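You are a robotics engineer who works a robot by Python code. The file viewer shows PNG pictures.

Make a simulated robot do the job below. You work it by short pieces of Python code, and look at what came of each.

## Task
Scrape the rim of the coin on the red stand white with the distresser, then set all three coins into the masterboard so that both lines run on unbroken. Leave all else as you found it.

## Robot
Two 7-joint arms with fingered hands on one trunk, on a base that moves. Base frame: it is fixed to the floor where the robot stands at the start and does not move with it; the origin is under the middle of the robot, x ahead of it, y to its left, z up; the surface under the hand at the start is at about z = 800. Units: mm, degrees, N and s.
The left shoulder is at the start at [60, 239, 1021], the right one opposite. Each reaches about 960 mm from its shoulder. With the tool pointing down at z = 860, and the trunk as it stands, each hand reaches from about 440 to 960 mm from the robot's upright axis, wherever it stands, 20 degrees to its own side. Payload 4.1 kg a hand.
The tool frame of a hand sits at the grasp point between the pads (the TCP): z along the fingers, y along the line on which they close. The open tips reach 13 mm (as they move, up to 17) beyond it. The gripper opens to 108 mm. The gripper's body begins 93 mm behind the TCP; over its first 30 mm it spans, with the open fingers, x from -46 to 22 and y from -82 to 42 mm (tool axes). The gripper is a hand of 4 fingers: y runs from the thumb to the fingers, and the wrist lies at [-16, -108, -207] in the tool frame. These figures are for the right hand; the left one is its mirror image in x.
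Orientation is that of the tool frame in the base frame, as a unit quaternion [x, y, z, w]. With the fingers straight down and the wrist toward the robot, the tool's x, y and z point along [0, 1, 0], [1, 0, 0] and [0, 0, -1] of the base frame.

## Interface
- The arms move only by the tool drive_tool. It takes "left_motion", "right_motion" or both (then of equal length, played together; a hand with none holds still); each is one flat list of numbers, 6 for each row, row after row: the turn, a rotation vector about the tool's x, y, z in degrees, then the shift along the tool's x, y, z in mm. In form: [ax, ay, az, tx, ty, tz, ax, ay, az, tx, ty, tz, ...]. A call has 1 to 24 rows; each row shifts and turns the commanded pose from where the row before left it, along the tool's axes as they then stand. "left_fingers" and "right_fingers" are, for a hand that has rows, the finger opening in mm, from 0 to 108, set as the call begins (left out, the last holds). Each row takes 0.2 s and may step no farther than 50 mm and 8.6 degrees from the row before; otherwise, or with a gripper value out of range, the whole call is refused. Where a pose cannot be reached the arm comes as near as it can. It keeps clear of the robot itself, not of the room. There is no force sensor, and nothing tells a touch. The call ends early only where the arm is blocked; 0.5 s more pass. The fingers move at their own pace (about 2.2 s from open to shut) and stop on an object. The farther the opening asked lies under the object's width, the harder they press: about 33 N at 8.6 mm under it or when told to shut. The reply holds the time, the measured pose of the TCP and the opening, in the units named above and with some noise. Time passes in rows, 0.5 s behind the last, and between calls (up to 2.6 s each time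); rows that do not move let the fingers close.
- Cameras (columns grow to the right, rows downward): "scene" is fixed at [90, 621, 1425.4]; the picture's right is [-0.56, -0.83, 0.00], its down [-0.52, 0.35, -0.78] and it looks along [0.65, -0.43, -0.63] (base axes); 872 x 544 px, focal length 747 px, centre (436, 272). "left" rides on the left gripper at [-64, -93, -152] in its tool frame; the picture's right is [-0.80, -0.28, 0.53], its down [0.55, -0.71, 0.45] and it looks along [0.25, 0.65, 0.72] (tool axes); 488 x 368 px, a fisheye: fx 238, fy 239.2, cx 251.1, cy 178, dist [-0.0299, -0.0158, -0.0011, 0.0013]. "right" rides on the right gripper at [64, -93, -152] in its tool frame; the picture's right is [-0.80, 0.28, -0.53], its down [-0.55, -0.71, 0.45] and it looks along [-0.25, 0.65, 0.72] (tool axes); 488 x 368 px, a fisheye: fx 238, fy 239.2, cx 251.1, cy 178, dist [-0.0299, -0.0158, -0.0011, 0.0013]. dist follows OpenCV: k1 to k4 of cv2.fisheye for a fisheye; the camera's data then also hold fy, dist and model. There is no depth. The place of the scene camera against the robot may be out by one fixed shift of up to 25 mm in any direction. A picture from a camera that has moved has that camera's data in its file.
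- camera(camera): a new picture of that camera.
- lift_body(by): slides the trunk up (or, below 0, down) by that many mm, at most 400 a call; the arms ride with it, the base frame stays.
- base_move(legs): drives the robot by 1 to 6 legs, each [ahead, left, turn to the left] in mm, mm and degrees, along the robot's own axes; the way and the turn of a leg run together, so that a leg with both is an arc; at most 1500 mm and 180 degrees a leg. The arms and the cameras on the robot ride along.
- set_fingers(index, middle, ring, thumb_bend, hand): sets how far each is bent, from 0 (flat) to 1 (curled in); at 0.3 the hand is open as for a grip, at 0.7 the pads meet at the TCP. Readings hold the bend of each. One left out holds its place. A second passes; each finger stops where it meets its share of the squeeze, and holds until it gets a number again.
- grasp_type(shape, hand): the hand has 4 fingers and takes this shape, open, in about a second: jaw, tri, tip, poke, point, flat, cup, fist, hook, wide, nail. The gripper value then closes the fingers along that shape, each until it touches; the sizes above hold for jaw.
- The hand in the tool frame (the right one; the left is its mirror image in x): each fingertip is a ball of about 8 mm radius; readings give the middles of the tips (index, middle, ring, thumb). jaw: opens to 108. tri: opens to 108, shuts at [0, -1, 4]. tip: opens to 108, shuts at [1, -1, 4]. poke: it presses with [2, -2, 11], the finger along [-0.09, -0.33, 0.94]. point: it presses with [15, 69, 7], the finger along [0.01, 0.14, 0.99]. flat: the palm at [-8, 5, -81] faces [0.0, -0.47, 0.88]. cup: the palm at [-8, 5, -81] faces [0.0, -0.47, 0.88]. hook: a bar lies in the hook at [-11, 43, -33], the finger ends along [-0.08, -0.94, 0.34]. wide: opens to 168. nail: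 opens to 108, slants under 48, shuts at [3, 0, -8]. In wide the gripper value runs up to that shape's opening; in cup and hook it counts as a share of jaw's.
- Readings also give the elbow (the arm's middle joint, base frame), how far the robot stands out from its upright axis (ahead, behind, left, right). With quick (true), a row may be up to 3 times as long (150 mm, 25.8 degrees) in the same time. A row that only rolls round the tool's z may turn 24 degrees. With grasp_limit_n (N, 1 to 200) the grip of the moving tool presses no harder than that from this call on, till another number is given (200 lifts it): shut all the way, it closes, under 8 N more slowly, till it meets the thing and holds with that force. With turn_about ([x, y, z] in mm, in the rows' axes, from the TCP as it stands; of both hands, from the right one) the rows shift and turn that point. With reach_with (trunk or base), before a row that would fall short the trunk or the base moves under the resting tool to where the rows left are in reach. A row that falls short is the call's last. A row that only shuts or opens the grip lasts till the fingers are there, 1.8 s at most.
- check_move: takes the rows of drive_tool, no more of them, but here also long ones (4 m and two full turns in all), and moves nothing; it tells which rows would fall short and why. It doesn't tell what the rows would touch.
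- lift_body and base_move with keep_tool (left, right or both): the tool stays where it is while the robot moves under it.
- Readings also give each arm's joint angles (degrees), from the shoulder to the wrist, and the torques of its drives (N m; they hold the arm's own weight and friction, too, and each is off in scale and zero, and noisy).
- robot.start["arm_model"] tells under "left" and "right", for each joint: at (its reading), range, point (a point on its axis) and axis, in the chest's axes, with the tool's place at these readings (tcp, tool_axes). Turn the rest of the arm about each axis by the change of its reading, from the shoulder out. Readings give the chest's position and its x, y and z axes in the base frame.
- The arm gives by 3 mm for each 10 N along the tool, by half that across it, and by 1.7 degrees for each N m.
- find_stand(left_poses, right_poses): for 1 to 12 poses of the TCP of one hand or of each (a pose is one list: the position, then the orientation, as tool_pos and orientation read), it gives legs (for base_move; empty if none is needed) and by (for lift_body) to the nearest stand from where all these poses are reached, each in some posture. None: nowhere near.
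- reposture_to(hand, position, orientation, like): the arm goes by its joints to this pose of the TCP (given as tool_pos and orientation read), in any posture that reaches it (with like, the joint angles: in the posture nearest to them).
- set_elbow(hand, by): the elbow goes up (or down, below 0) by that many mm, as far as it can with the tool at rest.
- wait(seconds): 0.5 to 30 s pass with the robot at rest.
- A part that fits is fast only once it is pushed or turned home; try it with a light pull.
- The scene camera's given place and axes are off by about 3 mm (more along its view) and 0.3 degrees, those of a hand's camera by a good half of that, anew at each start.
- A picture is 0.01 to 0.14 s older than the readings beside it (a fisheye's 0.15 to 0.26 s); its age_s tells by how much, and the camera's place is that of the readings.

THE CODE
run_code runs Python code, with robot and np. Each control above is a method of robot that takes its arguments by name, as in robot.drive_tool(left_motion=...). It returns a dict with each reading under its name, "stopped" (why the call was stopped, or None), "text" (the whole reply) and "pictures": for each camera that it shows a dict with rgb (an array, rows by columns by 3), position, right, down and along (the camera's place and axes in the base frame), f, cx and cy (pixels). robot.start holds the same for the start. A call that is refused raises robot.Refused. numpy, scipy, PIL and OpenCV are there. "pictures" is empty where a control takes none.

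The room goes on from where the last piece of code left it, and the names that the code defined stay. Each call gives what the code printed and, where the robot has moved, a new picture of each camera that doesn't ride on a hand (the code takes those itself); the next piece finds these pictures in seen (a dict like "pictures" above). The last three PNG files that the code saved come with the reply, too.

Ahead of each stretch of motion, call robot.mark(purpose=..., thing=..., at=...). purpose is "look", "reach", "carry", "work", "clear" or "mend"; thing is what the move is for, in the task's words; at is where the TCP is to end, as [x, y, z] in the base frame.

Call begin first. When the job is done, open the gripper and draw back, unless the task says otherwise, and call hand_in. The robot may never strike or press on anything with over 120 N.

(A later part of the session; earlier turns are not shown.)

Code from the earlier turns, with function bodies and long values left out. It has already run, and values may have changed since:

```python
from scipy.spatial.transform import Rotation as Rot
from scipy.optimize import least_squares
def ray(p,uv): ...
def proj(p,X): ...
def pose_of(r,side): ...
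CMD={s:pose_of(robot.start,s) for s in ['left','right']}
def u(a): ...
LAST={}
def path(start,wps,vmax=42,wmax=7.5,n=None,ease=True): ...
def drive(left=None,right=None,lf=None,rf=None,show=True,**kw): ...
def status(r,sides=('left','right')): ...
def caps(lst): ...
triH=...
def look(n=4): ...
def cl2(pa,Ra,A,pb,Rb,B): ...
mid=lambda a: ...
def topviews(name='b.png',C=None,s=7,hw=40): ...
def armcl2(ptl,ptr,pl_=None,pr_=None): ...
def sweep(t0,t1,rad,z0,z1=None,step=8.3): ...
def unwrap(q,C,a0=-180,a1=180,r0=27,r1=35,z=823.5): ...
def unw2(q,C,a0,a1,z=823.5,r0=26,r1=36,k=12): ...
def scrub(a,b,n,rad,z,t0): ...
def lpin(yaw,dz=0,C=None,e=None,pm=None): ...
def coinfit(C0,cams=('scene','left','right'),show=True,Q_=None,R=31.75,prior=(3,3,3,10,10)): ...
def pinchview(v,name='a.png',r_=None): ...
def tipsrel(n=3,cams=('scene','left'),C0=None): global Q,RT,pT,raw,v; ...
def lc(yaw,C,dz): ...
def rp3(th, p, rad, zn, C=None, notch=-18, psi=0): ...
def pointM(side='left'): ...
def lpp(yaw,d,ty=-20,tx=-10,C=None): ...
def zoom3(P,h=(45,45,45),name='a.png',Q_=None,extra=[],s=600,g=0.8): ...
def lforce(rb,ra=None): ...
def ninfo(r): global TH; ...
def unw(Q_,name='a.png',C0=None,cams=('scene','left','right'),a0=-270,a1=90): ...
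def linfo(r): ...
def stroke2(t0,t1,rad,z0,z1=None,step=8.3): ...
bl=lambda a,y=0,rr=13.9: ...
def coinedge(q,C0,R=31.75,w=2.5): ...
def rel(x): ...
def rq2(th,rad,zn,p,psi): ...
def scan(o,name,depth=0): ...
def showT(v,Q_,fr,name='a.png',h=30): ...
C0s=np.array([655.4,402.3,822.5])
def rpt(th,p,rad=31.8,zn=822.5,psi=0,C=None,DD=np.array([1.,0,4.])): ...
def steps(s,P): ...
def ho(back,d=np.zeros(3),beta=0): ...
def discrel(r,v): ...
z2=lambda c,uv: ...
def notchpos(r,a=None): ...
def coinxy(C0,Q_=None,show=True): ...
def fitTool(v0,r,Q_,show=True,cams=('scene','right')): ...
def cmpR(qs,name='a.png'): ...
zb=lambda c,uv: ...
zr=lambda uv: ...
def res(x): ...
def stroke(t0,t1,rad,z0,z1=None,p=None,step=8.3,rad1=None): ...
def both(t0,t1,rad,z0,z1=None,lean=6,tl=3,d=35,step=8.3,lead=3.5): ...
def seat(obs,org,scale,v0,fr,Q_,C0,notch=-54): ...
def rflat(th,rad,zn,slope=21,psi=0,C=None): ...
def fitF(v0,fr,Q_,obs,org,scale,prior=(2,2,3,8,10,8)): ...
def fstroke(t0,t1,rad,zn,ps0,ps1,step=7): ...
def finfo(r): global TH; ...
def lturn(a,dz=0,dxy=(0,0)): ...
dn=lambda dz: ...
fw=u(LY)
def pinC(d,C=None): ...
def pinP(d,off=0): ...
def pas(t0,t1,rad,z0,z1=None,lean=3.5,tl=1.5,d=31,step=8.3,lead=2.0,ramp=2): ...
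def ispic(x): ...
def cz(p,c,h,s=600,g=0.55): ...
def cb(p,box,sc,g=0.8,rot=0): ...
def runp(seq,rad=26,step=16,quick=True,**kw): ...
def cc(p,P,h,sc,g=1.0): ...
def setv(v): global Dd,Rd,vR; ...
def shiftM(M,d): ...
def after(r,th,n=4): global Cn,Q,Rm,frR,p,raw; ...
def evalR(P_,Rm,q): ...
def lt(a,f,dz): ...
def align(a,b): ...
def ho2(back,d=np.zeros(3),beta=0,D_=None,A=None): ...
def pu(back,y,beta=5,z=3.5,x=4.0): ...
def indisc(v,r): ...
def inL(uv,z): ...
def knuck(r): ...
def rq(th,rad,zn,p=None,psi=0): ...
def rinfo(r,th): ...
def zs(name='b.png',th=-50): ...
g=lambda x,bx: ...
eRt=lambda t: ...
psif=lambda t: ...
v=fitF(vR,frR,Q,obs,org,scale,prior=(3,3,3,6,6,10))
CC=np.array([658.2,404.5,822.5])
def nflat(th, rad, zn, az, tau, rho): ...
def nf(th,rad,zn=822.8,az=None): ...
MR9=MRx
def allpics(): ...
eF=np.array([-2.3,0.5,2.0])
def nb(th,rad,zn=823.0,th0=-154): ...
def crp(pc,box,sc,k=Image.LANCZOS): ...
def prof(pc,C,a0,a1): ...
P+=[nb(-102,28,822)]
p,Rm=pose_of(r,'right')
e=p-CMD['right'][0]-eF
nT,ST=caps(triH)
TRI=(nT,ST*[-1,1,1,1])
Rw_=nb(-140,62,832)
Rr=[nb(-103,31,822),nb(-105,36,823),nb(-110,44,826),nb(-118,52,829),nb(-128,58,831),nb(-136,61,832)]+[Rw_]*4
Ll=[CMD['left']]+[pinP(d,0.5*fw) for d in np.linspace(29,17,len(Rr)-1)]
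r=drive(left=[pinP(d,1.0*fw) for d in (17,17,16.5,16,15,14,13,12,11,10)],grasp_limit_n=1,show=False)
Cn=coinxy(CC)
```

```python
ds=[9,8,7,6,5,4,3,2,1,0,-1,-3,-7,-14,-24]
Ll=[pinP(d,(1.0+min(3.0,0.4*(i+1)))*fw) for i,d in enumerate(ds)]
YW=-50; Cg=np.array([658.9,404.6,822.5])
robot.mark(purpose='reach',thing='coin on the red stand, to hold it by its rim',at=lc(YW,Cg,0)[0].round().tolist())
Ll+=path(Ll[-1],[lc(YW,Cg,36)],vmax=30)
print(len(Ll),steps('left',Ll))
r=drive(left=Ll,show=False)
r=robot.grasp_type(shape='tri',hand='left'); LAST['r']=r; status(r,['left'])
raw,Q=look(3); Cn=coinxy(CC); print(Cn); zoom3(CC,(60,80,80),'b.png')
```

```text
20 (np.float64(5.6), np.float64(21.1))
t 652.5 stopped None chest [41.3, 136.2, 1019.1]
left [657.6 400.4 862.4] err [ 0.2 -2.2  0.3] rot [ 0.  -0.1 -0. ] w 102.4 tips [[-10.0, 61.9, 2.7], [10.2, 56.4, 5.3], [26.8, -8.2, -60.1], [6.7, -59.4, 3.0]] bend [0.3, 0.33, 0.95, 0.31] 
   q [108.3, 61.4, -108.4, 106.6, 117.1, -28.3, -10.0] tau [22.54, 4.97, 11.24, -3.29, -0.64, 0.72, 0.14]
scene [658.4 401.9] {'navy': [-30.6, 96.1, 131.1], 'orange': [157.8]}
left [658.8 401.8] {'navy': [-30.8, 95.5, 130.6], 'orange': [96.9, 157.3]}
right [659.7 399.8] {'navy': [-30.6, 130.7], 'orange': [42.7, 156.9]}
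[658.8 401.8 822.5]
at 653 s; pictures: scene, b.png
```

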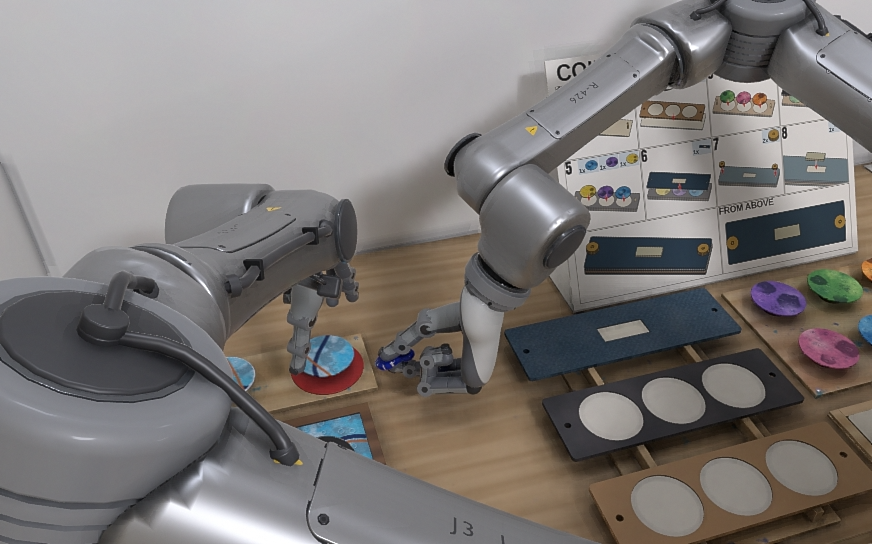

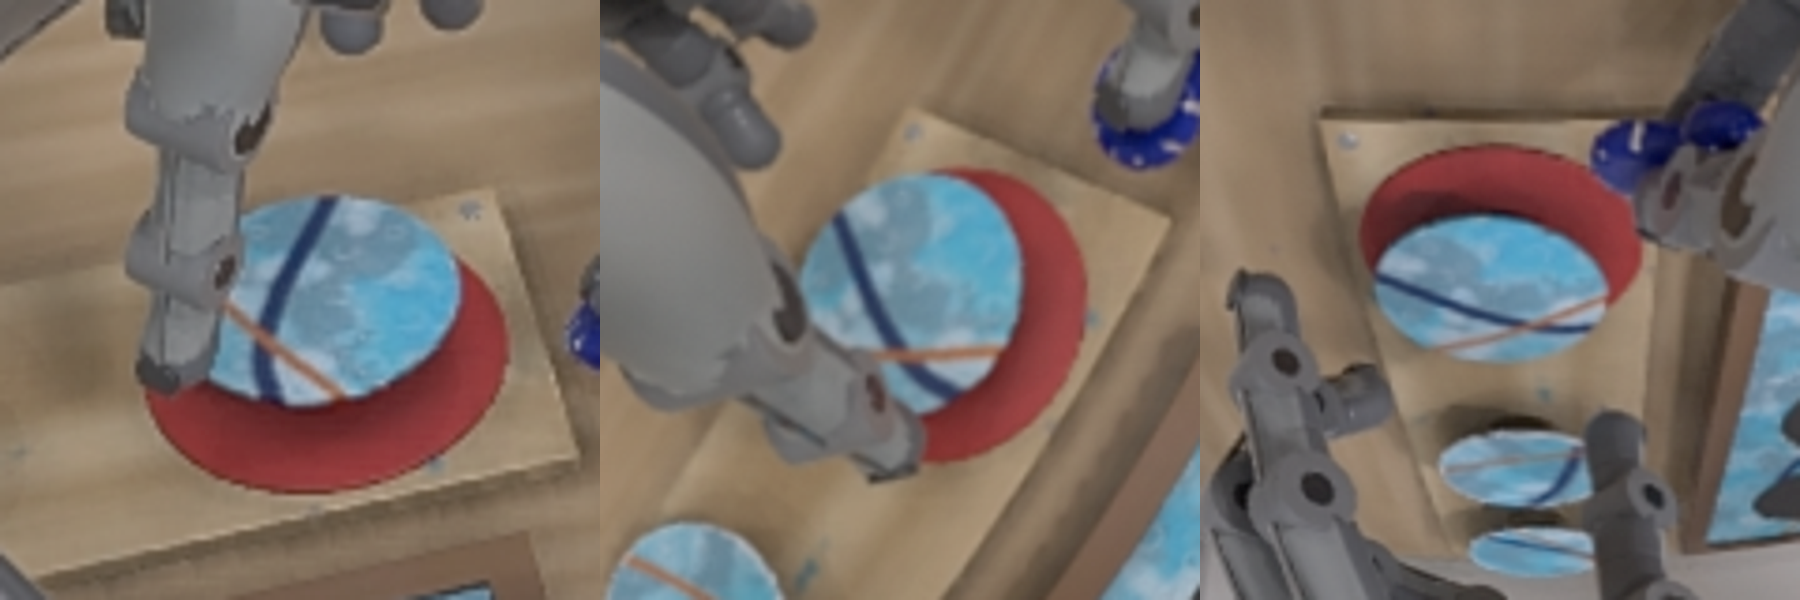

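```python
CC=np.array([658.6,401.8,822.5]); Cg=CC+[0,1.0,0]
r=drive(left=[lc(YW,Cg,dz) for dz in (34,31,27,22,16,10,5,2,0.2)],lf=77,grasp_limit_n=5)
tipsrel(3,('scene','left','right')); pinchview(v)
```

```text
t 654.9 stopped None chest [40.8, 136.8, 1018.4]
left [657.6 398.3 826.3] err [ 0.5 -2.5 -0. ] rot [-0.2  0.  -0. ] w 78.1 tips [[-9.0, 45.7, 5.0], [10.0, 45.9, 4.2], [27.3, -6.7, -59.9], [4.7, -46.1, 2.5]] bend [0.41, 0.42, 0.95, 0.41] 
   q [106.8, 59.4, -111.8, 107.0, 114.1, -23.5, -8.6] tau [23.49, 5.25, 10.48, -2.9, -0.63, 0.67, 0.08]
coin top centre [658.6 401.8 823.3] tilt [ 0.3 -0.4] n [64, 72, 110] med 0.3
coin in left frame [ 2.3 -1.5  4.8] TCP cam [657.7 399.2 827.1] read [657.6 398.3 826.3]
index above mid-plane: cam 1.0 read 0.3 radial 48.5
thumb above mid-plane: cam 1.3 read 0.4 radial 44.8
at 655 s; pictures: scene, a.png
```

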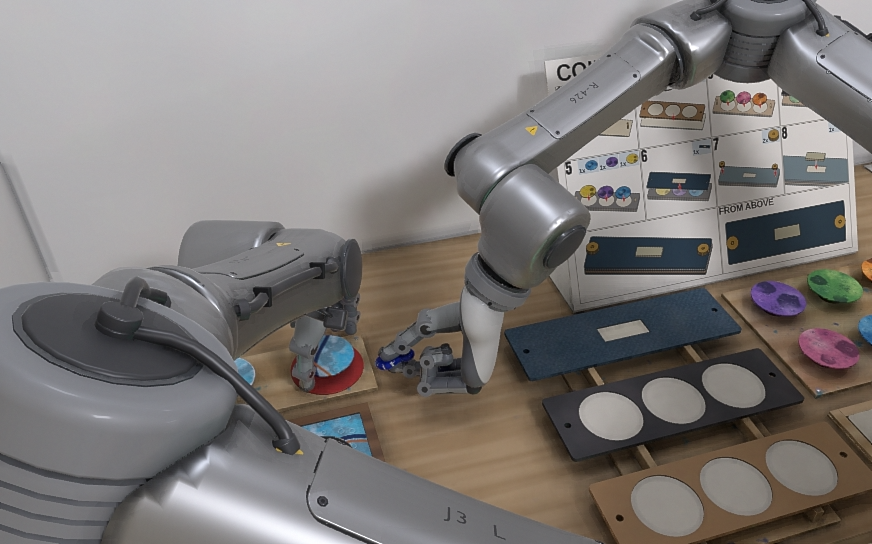

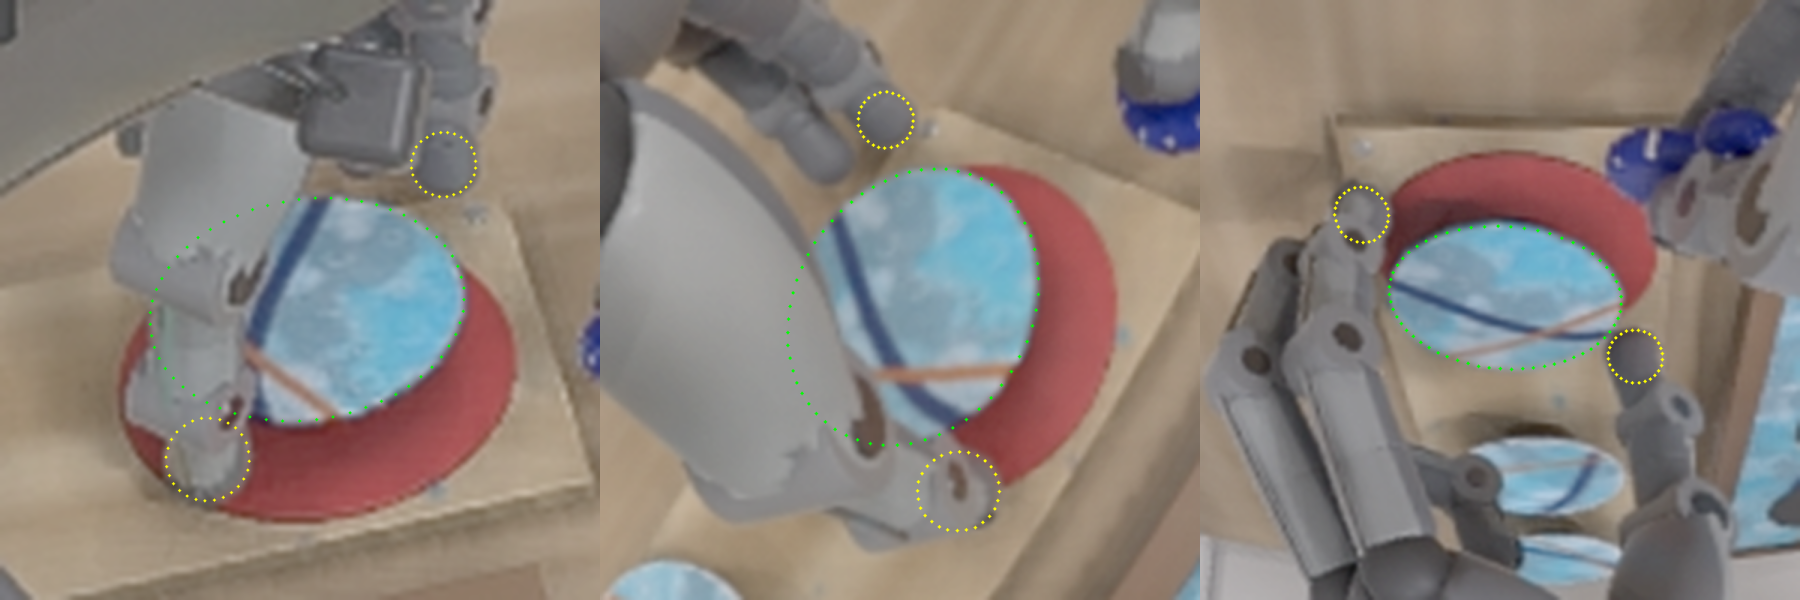

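```python
r=drive(left=[CMD['left']]*7,lf=50,grasp_limit_n=6)
tipsrel(3,('scene','left','right')); pinchview(v)
```

```text
t 657.1 stopped None chest [40.7, 136.8, 1018.4]
left [657.5 398.2 826.4] err [ 0.4 -2.6  0.1] rot [-0.2 -0.1 -0. ] w 57.0 tips [[-8.6, 35.0, 4.8], [8.6, 36.3, 4.0], [26.6, -5.1, -70.7], [3.6, -38.5, 2.4]] bend [0.49, 0.49, 1.0, 0.49] 
   q [106.8, 59.5, -111.8, 107.1, 114.1, -23.4, -8.6] tau [23.28, 5.11, 10.91, -3.26, -0.64, 0.62, 0.06]
coin top centre [659.2 400.3 823.5] tilt [ 1.  -0.8] n [63, 64, 90] med 0.31
coin in left frame [ 1.7 -0.   4.5] TCP cam [657.9 399.3 827.1] read [657.5 398.2 826.4]
index above mid-plane: cam 1.0 read 0.5 radial 36.5
thumb above mid-plane: cam 1.0 read 0.2 radial 38.6
at 657 s; pictures: scene, a.png
```

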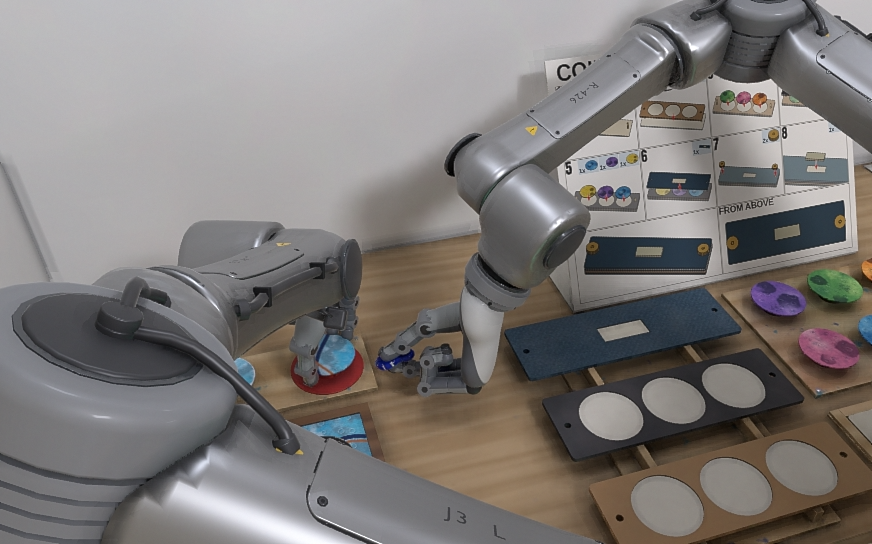

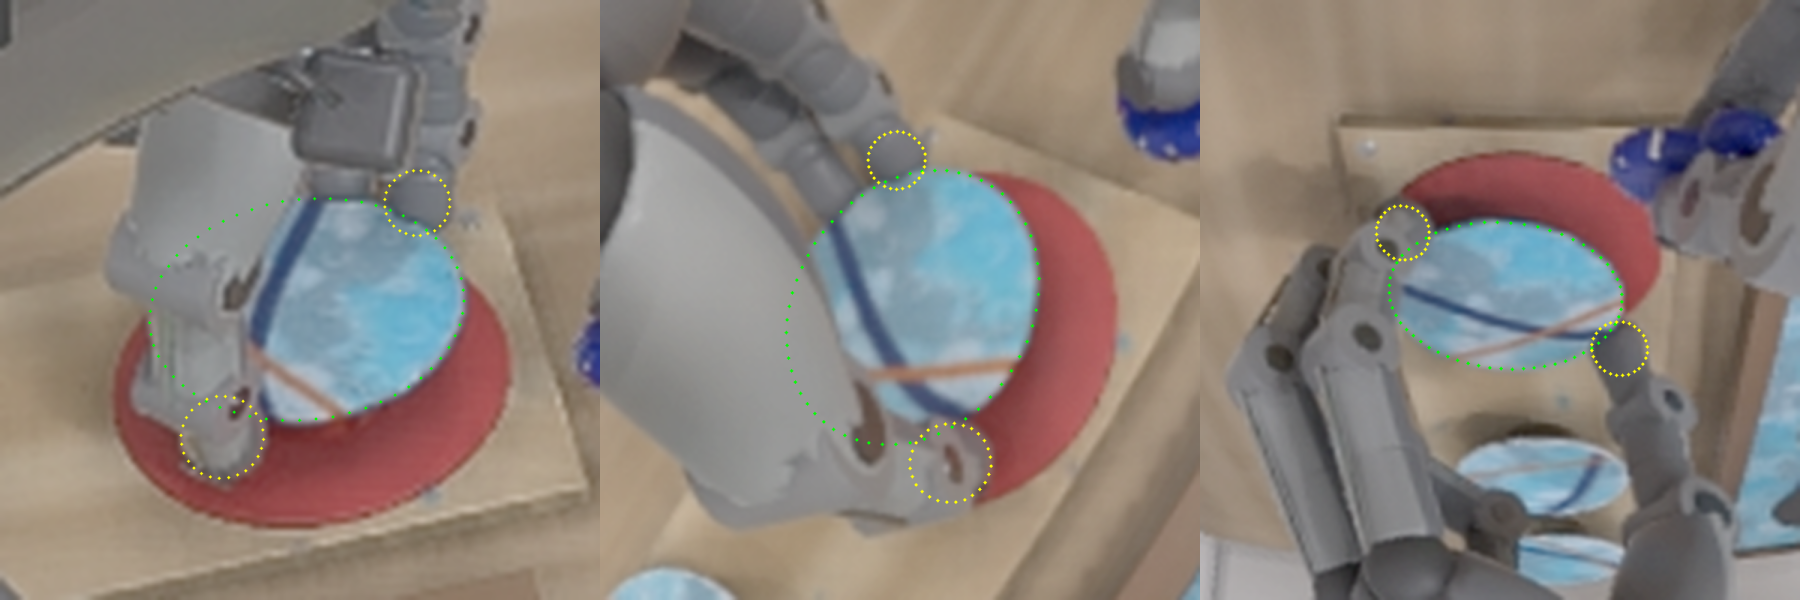

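```python
rLfree=LAST['r']; rRfree=LAST['r']; CC=np.array([658.3,400.6,822.5])
robot.mark(purpose="work",thing="scrape the rim of the coin on the red stand with the distresser",at=[float(x) for x in nb(-140,28.3)[0].round()])
P=[nb(-142,54,829),nb(-148,44,825.5),nb(-154,35,823.5),nb(-158,30.5,822.8),nb(-160,28.2,822.8)]
rd=lambda t:28.0+0.02*(t+160)
for k in range(3):
    ts=(-150,-140,-130,-120) if k%2==0 else (-130,-140,-150,-160)
    P+=[nb(t,rd(t),822.8) for t in ts]
P+=[nb(-130,rd(-130),822.8),nb(-140,rd(-140),822.8)]
print(len(P),steps('right',P))
r=drive(right=P,show=False)
status(r)
p,Rm=pose_of(r,'right'); e=p-CMD['right'][0]-eF; print(e, e@u(-140), e@u(-50)); print('left force',lforce(r))
tipsrel(4,('scene','left','right')); zoom3(CC+15*u(-140),(40,55,45),'b.png')
```

```text
19 (np.float64(0.0), np.float64(12.6))
t 661.5 stopped None chest [40.3, 137.5, 1021.3]
left [657.6 398.4 826.3] err [ 0.5 -2.4 -0. ] rot [-0.1 -0.1  0. ] w 57.4 tips [[-9.9, 35.1, 3.2], [9.3, 36.3, 3.4], [28.3, -3.7, -70.8], [3.6, -38.5, 2.4]] bend [0.5, 0.49, 1.0, 0.49] 
   q [106.6, 59.3, -112.0, 107.0, 113.9, -23.1, -8.5] tau [23.29, 5.09, 11.68, -3.25, -0.41, 0.59, 0.16]
right [614.6 368.4 829.2] err [-2.3 -0.4  0.6] rot [0.  0.  0.1] w 0.9 tips [[3.2, 3.6, 3.4], [-9.0, -2.6, -63.1], [-26.4, -4.3, -70.1], [0.2, -13.5, 3.2]] bend [0.71, 1.0, 1.0, 0.67] 
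   q [99.5, 34.3, -92.6, 93.7, -90.7, 47.3, 56.1] tau [30.18, 5.51, 7.49, -1.46, 0.59, -0.74, -0.19]
[-0.  -0.9 -1.4] 0.6187131270813945 0.666080322844878
left force [-1.  -0.3  0.8]
coin top centre [659.8 401.7 824.2] tilt [ 1.2 -2.8] n [59, 65, 70] med 0.35
coin in left frame [ 3.1 -0.2  4.1] TCP cam [657.6 399.7 827.3] read [657.6 398.4 826.3]
index above mid-plane: cam 1.9 read 0.9 radial 37.6
thumb above mid-plane: cam 1.4 read 0.3 radial 38.3
at 661 s; pictures: scene, b.png
```

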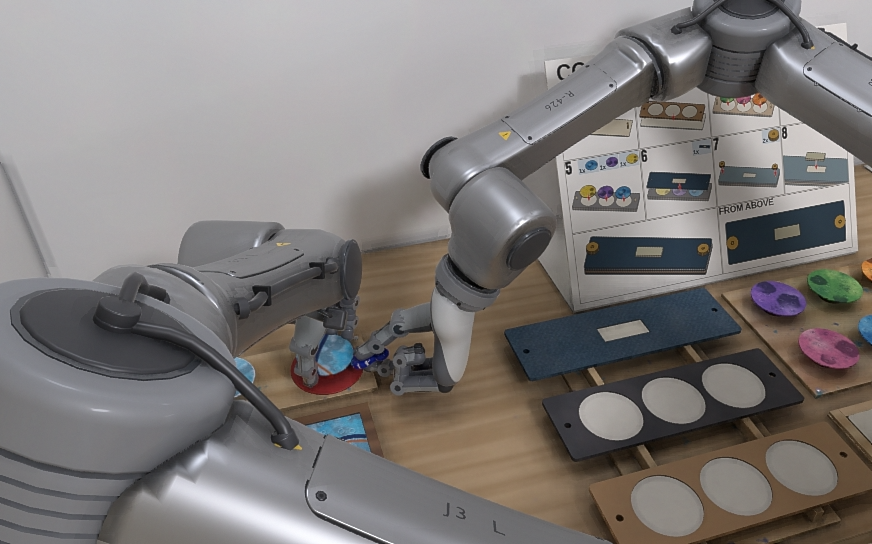

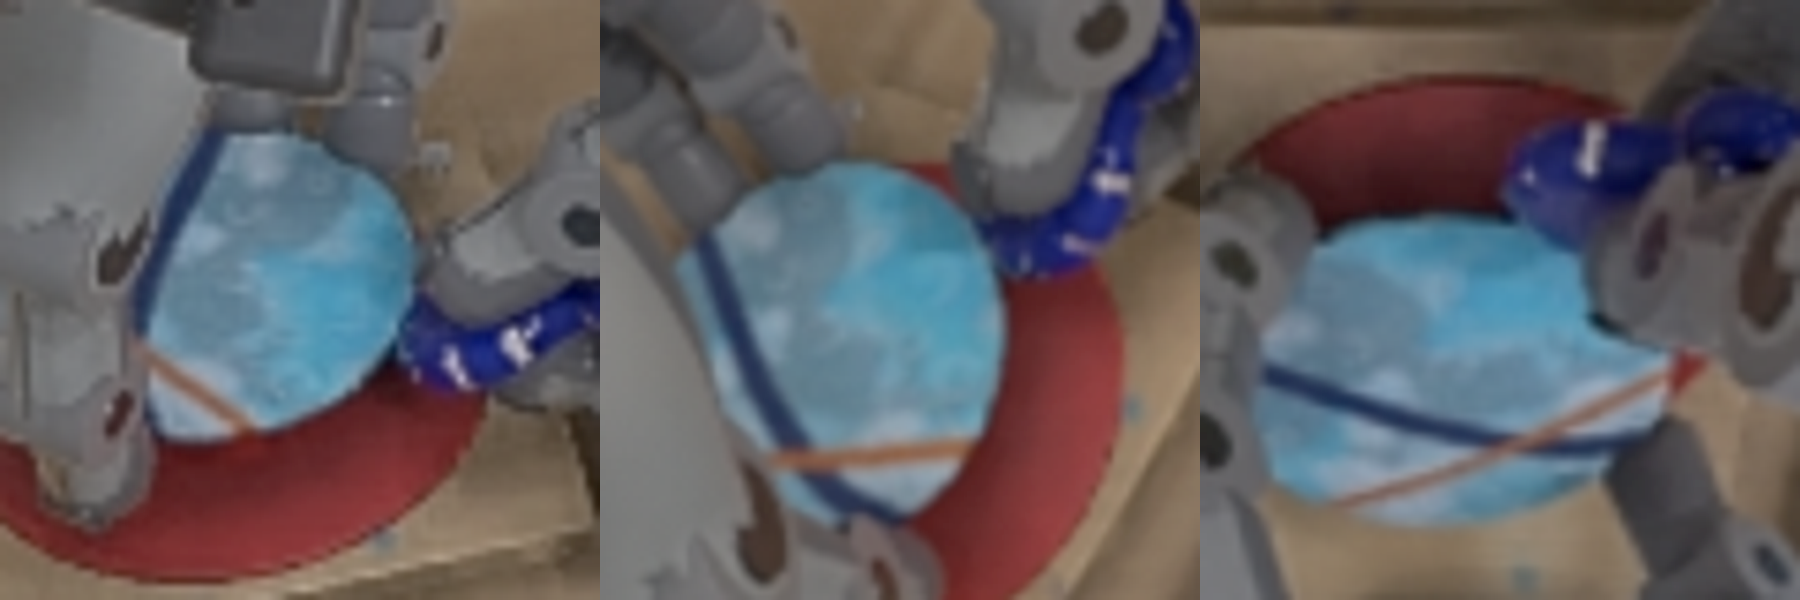

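```python
rd=lambda t:26.7+0.02*(t+160)
P=[nb(-150,rd(-150)+0.6,823.3),nb(-160,rd(-160),823.5)]
for k in range(5):
    ts=(-150,-140,-130,-120) if k%2==0 else (-130,-140,-150,-160)
    P+=[nb(t,rd(t),823.5) for t in ts]
P+=[nb(-112,rd(-112)+0.5,823.5)]
r=drive(right=P,show=False)
status(r)
p,Rm=pose_of(r,'right'); e=p-CMD['right'][0]-eF; print(e, e@u(-112), e@u(-22)); print('left force',lforce(r))
tipsrel(6,('scene','left','right')); zoom3(CC+15*u(-140),(40,55,45),'b.png')
```

```text
t 667.3 stopped None chest [41.1, 136.8, 1018.2]
left [657.5 398.2 826.5] err [ 0.4 -2.6  0.2] rot [-0.1 -0.1 -0. ] w 49.3 tips [[-9.1, 33.0, 4.0], [8.6, 32.2, 3.5], [27.5, -8.2, -59.6], [3.6, -33.5, 3.2]] bend [0.51, 0.52, 0.95, 0.52] 
   q [106.8, 59.5, -111.8, 107.1, 114.1, -23.5, -8.6] tau [22.93, 4.03, 11.4, -3.49, -0.56, 0.73, 0.05]
right [632.2 358.1 828.5] err [-1.9  1.5  0.6] rot [0.  0.  0.1] w 0.9 tips [[3.2, 3.6, 3.4], [-9.0, -2.6, -63.1], [-26.4, -4.3, -70.1], [0.2, -13.5, 3.2]] bend [0.71, 1.0, 1.0, 0.67] 
   q [98.6, 36.3, -92.4, 92.8, -88.9, 47.3, 52.1] tau [31.2, 5.78, 7.14, -1.24, 0.64, -0.59, -0.06]
[ 0.4  1.  -1.4] -1.0901767423784854 -0.042438876949117875
left force [ 1.1 -1.4 -1.2]
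coin top centre [661.4 404.5 822. ] tilt [-0.4  3.1] n [26, 27, 18] med 0.42
coin in left frame [ 6.  -1.9  6.1] TCP cam [658.  399.3 827.1] read [657.5 398.2 826.5]
index above mid-plane: cam 3.3 read 2.7 radial 38.1
thumb above mid-plane: cam 1.1 read 0.4 radial 31.8
at 667 s; pictures: scene, b.png
```

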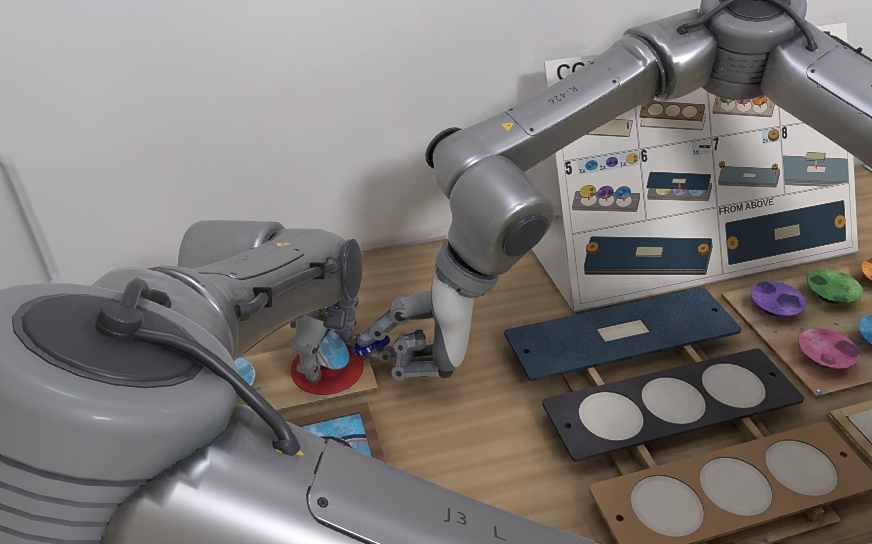

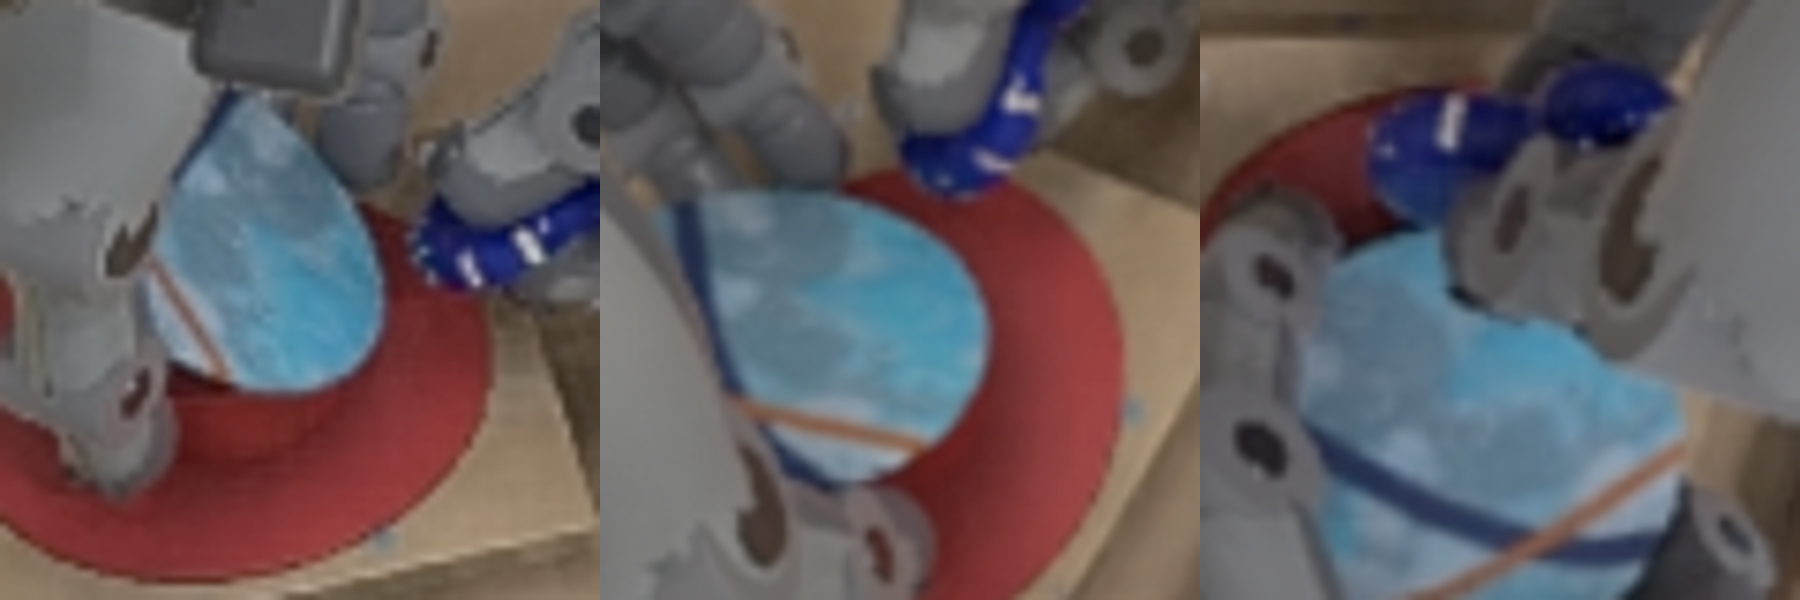

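```python
best=None
for tilt in (20,30,40):
    for z in (829,833,837):
        ax=u(-50)*tilt*(-1)
        for sgn in (1,-1):
            v0=np.r_[661,404,z,sgn*ax[0],sgn*ax[1]]
            B=Rot.from_rotvec(np.radians([v0[3],v0[4],0])).as_matrix()
            if (B@u(-140))[2]>0: continue
            print(tilt,z,v0.round(1))
def ringv(v): B=Rot.from_rotvec(np.radians([v[3],v[4],0])).as_matrix(); return np.array([v[:3]+31.75*(B@u(a)) for a in range(0,360,6)])
ctr=np.array([660,403,830.]); hs=(50,75,65)
org={c:proj(Q[c],ctr)[0].astype(int)-h for c,h in zip(('scene','left','right'),hs)}; print(org)
zoom3(ctr,hs,'a.png',g=0.6)
```

```text
20 829 [661.  404.  829.   12.9 -15.3]
20 833 [661.  404.  833.   12.9 -15.3]
20 837 [661.  404.  837.   12.9 -15.3]
30 829 [661.  404.  829.   19.3 -23. ]
30 833 [661.  404.  833.   19.3 -23. ]
30 837 [661.  404.  837.   19.3 -23. ]
40 829 [661.  404.  829.   25.7 -30.6]
40 833 [661.  404.  833.   25.7 -30.6]
40 837 [661.  404.  837.   25.7 -30.6]
{'scene': array([272, 300]), 'left': array([175, 152]), 'right': array([162, 200])}
at 667 s; pictures: a.png
```

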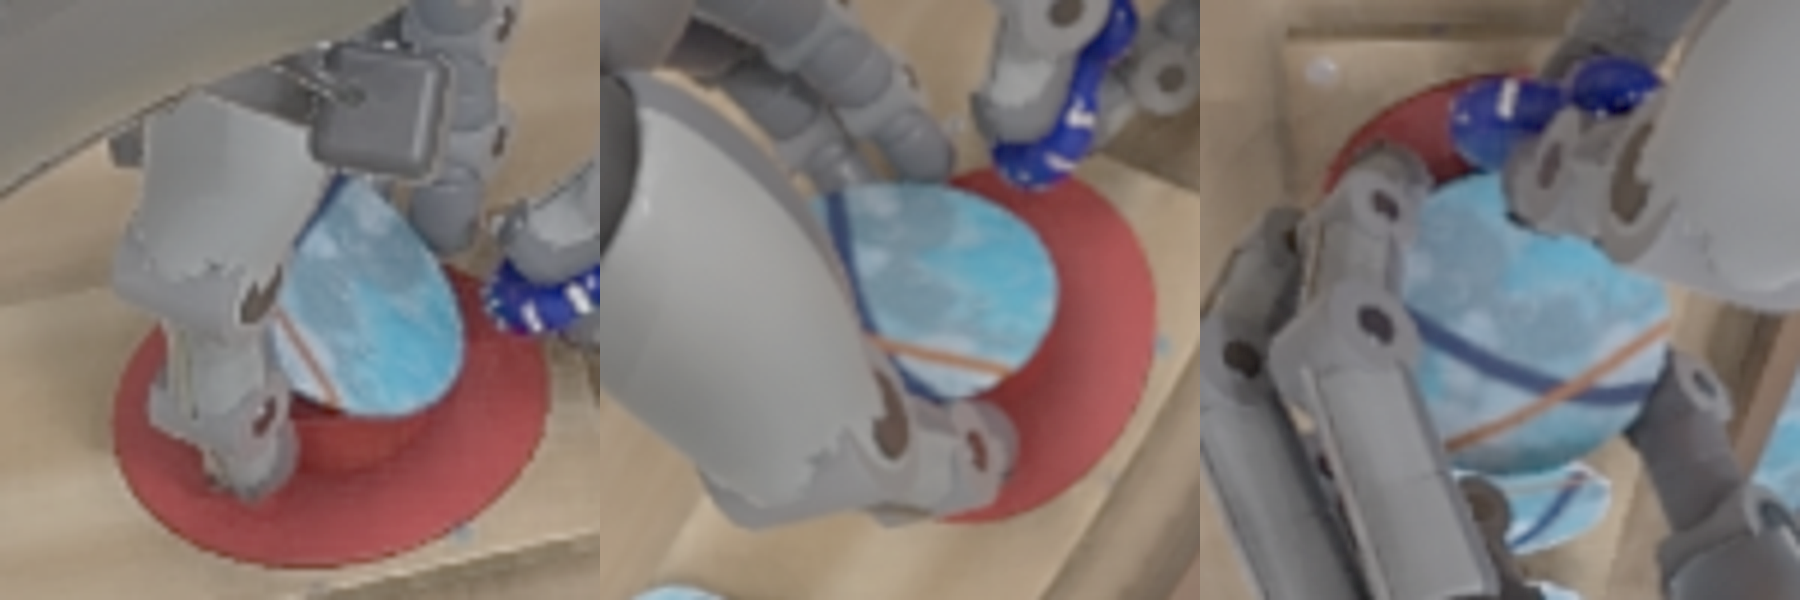

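```python
pts={'scene':[(345,178),(385,203),(420,238),(450,285),(465,335),(458,378),(430,407),(390,417),(350,413),(310,398),(285,378)],
     'left':[(215,198),(260,186),(320,184),(380,197),(425,228),(450,262),(457,300),(440,345),(410,377),(370,395),(340,397)],
     'right':[(232,195),(265,178),(300,171),(455,280),(468,320),(455,375),(425,425),(380,458),(330,471),(280,470)]}
RAY={c:np.array([ray(Q[c],(np.array(p_)+0.5)*2*h/600-0.5+org[c]) for p_ in pts[c]]).reshape(-1,3) for c,h in zip(('scene','left','right'),hs)}
def res(v):
    n=Rot.from_rotvec(np.radians([v[3],v[4],0])).as_matrix()[:,2]; o=[]
    for c,d in RAY.items():
        P_=Q[c]['position']; t=((v[:3]-P_)@n)/(d@n); o.append(np.linalg.norm(P_+t[:,None]*d-v[:3],axis=1)-31.75)
    return np.concatenate(o)
s=least_squares(res,[661,404,833,19,-23],loss='soft_l1'); vC=s.x; print(vC.round(1),np.abs(s.fun).mean().round(2))
rg=ringv(vC); k=rg[:,2].argmin(); print('low',rg[k].round(1),'r from stand centre',np.linalg.norm(rg[k,:2]-C0s[:2]).round(1),'centre off',(vC[:2]-C0s[:2]).round(1))
pl,Rl=pose_of(LAST['r'],'left'); B=Rot.from_rotvec(np.radians([vC[3],vC[4],0])).as_matrix()
for i in (0,1,3):
    w=pl+Rl@np.array(LAST['r']['left_fingertips'][i]); l=B.T@(w-vC[:3]); print(i,w.round(1),'r %.1f h %.1f'%(np.hypot(*l[:2]),l[2]))
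zoom3(ctr,hs,'a.png',g=0.6,extra=[(rg,(0,255,0)),(np.array([np.r_[C0s[:2],821.5]+18.5*u(a) for a in range(0,360,10)]),(255,255,0))])
```

```text
[657.8 400.9 837.9  34.6 -17.7] 0.53
low [645.1 379.7 818. ] r from stand centre 24.9 centre off [ 2.4 -1.4]
0 [671.8 367.  823.3] r 39.3 h 3.6
1 [684.8 379.  823.8] r 37.0 h -6.5
3 [638.8 426.1 822.5] r 28.4 h -20.7
at 667 s; pictures: a.png
```

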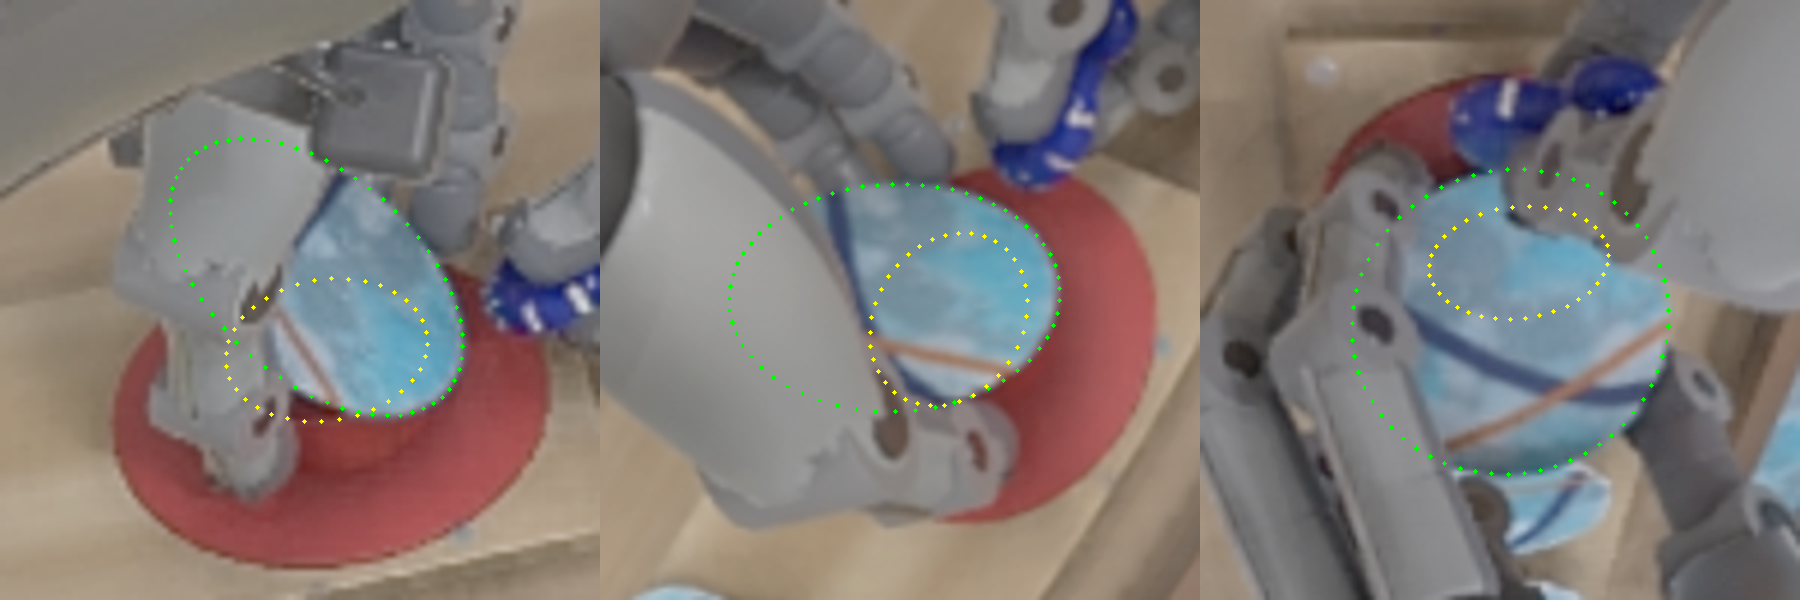

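```python
robot.mark(purpose="mend",thing="coin on the red stand, which slipped up in the fingers",at=CMD['left'][0].round().tolist())
for w_ in (54,58,62):
    r=drive(left=[CMD['left']],lf=w_,show=False); print(r['left_gripper_width'])
raw,Q=look(3); zoom3(ctr,hs,'a.png',g=0.6,extra=[(rg,(0,255,0))])
```

```text
52.9
56.9
60.9
at 670 s; pictures: scene, a.png
```

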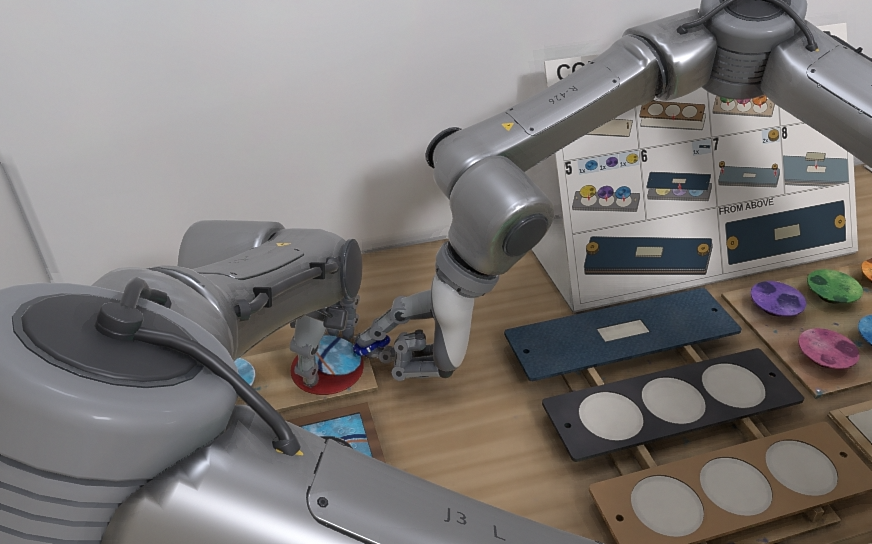

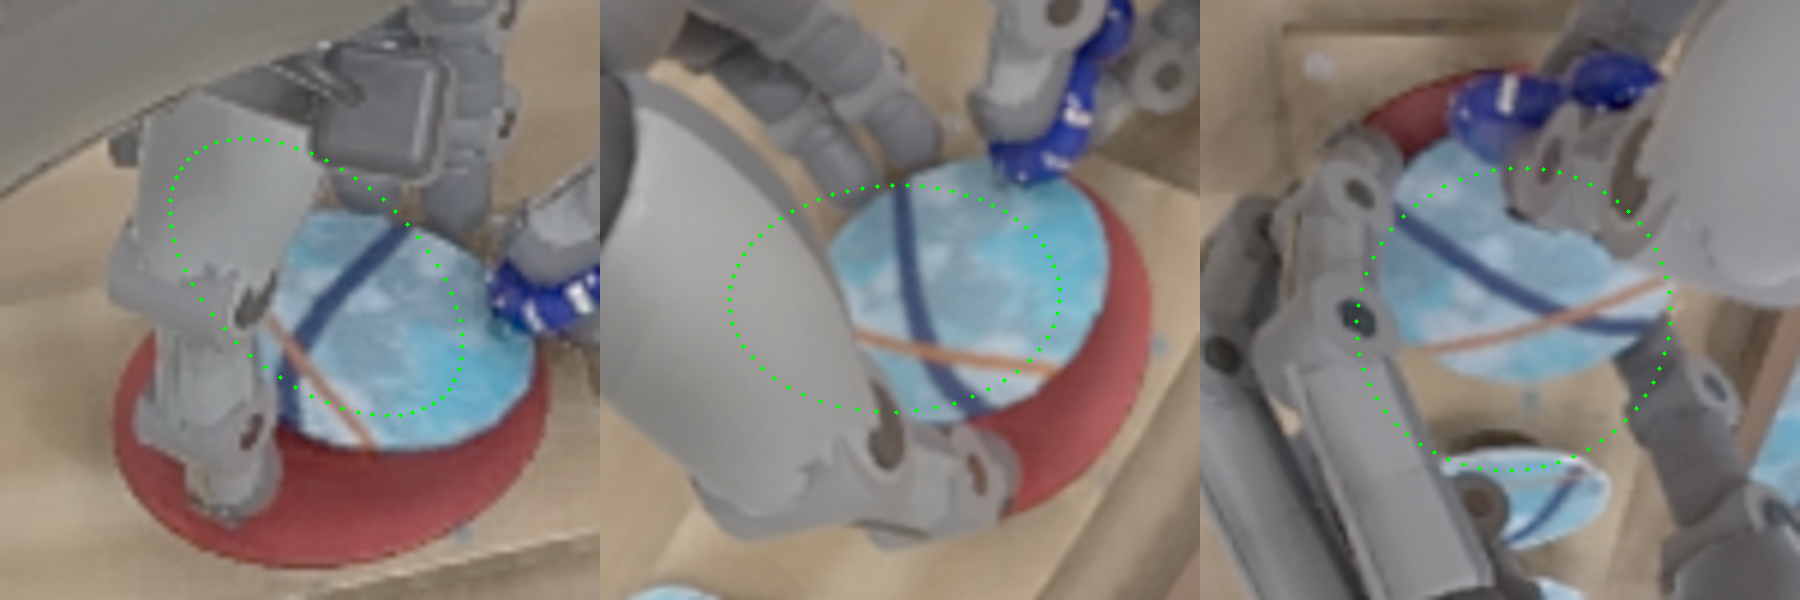

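```python
def fitpts(pts,ctr,hs,v0):
    org={c:proj(Q[c],ctr)[0].astype(int)-h for c,h in zip(('scene','left','right'),hs)}
    RAY={c:np.array([ray(Q[c],(np.array(p_)+0.5)*2*h/600-0.5+org[c]) for p_ in pts[c]]).reshape(-1,3) for c,h in zip(('scene','left','right'),hs) if c in pts}
    def res(v):
        n=Rot.from_rotvec(np.radians([v[3],v[4],0])).as_matrix()[:,2]; o=[]
        for c,d in RAY.items():
            P_=Q[c]['position']; t=((v[:3]-P_)@n)/(d@n); o.append(np.linalg.norm(P_+t[:,None]*d-v[:3],axis=1)-31.75)
        return np.concatenate(o)
    s=least_squares(res,v0,loss='soft_l1'); print(s.x.round(1),np.abs(s.fun).mean().round(2)); return s.x
def coinrep(vC):
    rg=ringv(vC); k=rg[:,2].argmin(); print('low',rg[k].round(1),'centre off',(vC[:2]-C0s[:2]).round(1),'tilt',np.hypot(*vC[3:]).round(1))
    pl,Rl=pose_of(LAST['r'],'left'); B=Rot.from_rotvec(np.radians([vC[3],vC[4],0])).as_matrix()
    for i in (0,1,3):
        w=pl+Rl@np.array(LAST['r']['left_fingertips'][i]); l=B.T@(w-vC[:3]); print(i,w.round(1),'r %.1f h %.1f'%(np.hypot(*l[:2]),l[2]))
    return rg
pts={'scene':[(315,210),(370,215),(420,230),(470,260),(533,345),(530,385),(500,425),(450,447),(390,450),(330,440),(290,420)],
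     'left':[(228,255),(260,212),(310,178),(360,162),(480,190),(505,230),(508,290),(480,350),(430,395),(380,418),(330,422)],
     'right':[(195,185),(225,148),(250,140),(465,290),(420,345),(370,373),(310,380),(255,372),(215,350)]}
vC=fitpts(pts,ctr,hs,[652,395,826,8,-5]); vC=coinfit(vC[:3],show=True) if np.hypot(*vC[3:])<3 else vC
rg=coinrep(vC)
zoom3(ctr,hs,'a.png',g=0.6,extra=[(rg,(0,255,0)),(np.array([np.r_[C0s[:2],821.5]+18.5*u(a) for a in range(0,360,10)]),(255,255,0))])
```

```text
[652.6 395.3 825.7  17.9  -7.5] 0.48
low [640.4 367.9 815.2] centre off [-2.8 -7. ] tilt 19.4
0 [674.9 363.3 823.4] r 38.7 h 4.7
1 [688.3 374.4 824.2] r 41.3 h 0.3
3 [635.8 430.6 822.3] r 37.5 h -11.9
at 670 s; pictures: a.png
```

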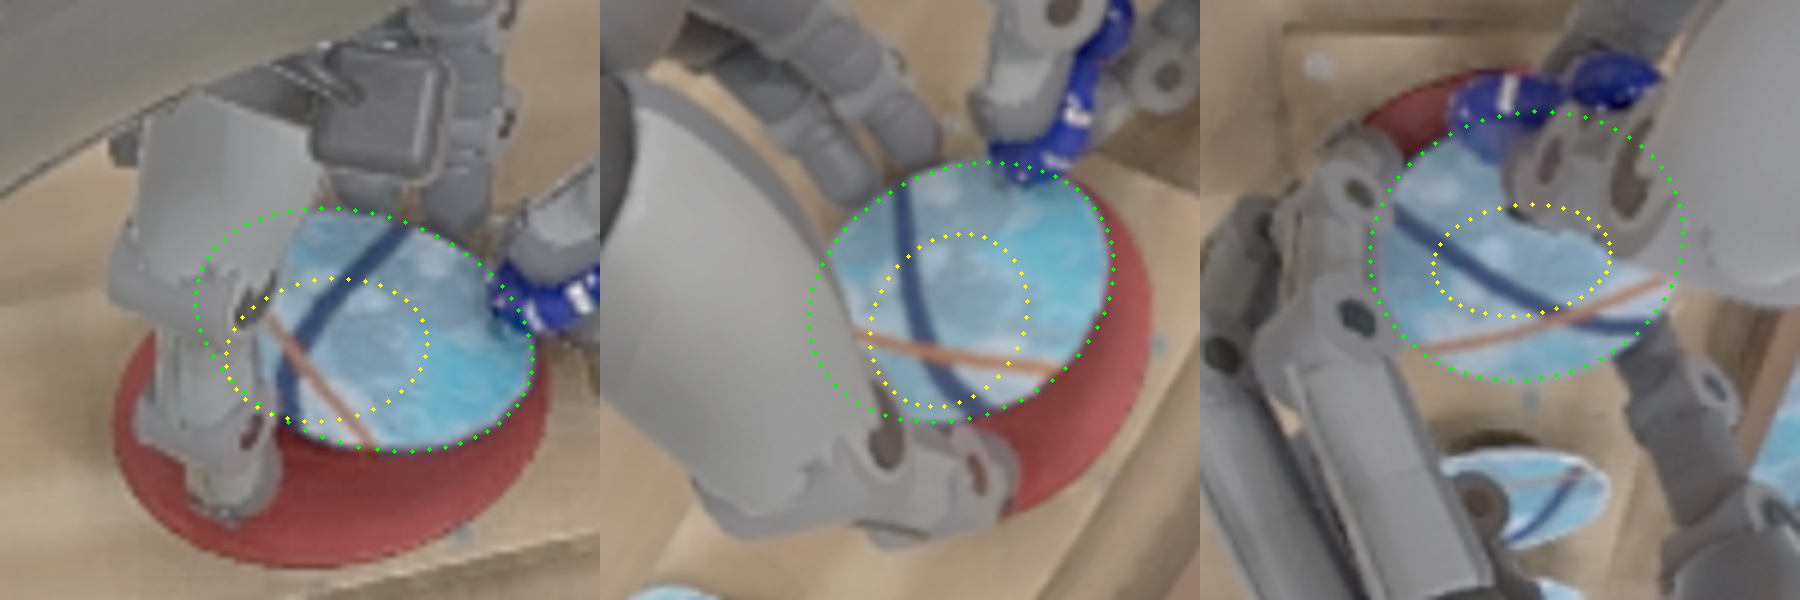

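```python
p0,R0_=CMD['right']
r=drive(right=[(p0+[0,0,dz],R0_) for dz in (1.5,3.5,6,9,12)],show=False)
r=drive(left=[CMD['left']],lf=67,show=False)
r=drive(left=[CMD['left']],lf=76,show=False); print(r['left_gripper_width'])
raw,Q=look(3); vC=coinfit(np.array([652.6,395.3,823.5]),prior=(5,5,3,10,10)); rg=coinrep(vC); zoom3(ctr,hs,'a.png',g=0.6,extra=[(rg,(0,255,0))])
```

```text
76.8
coin top centre [652.4 394.5 823.7] tilt [ 0.2 -0.4] n [77, 86, 67] med 0.49
low [623.4 381.6 823.4] centre off [-3.  -7.8] tilt 0.5
0 [680.8 357.  822.5] r 47.1 h -1.3
1 [693.7 368.8 823.7] r 48.7 h -0.2
3 [631.9 437.3 822.6] r 47.4 h -1.1
at 674 s; pictures: scene, a.png
```

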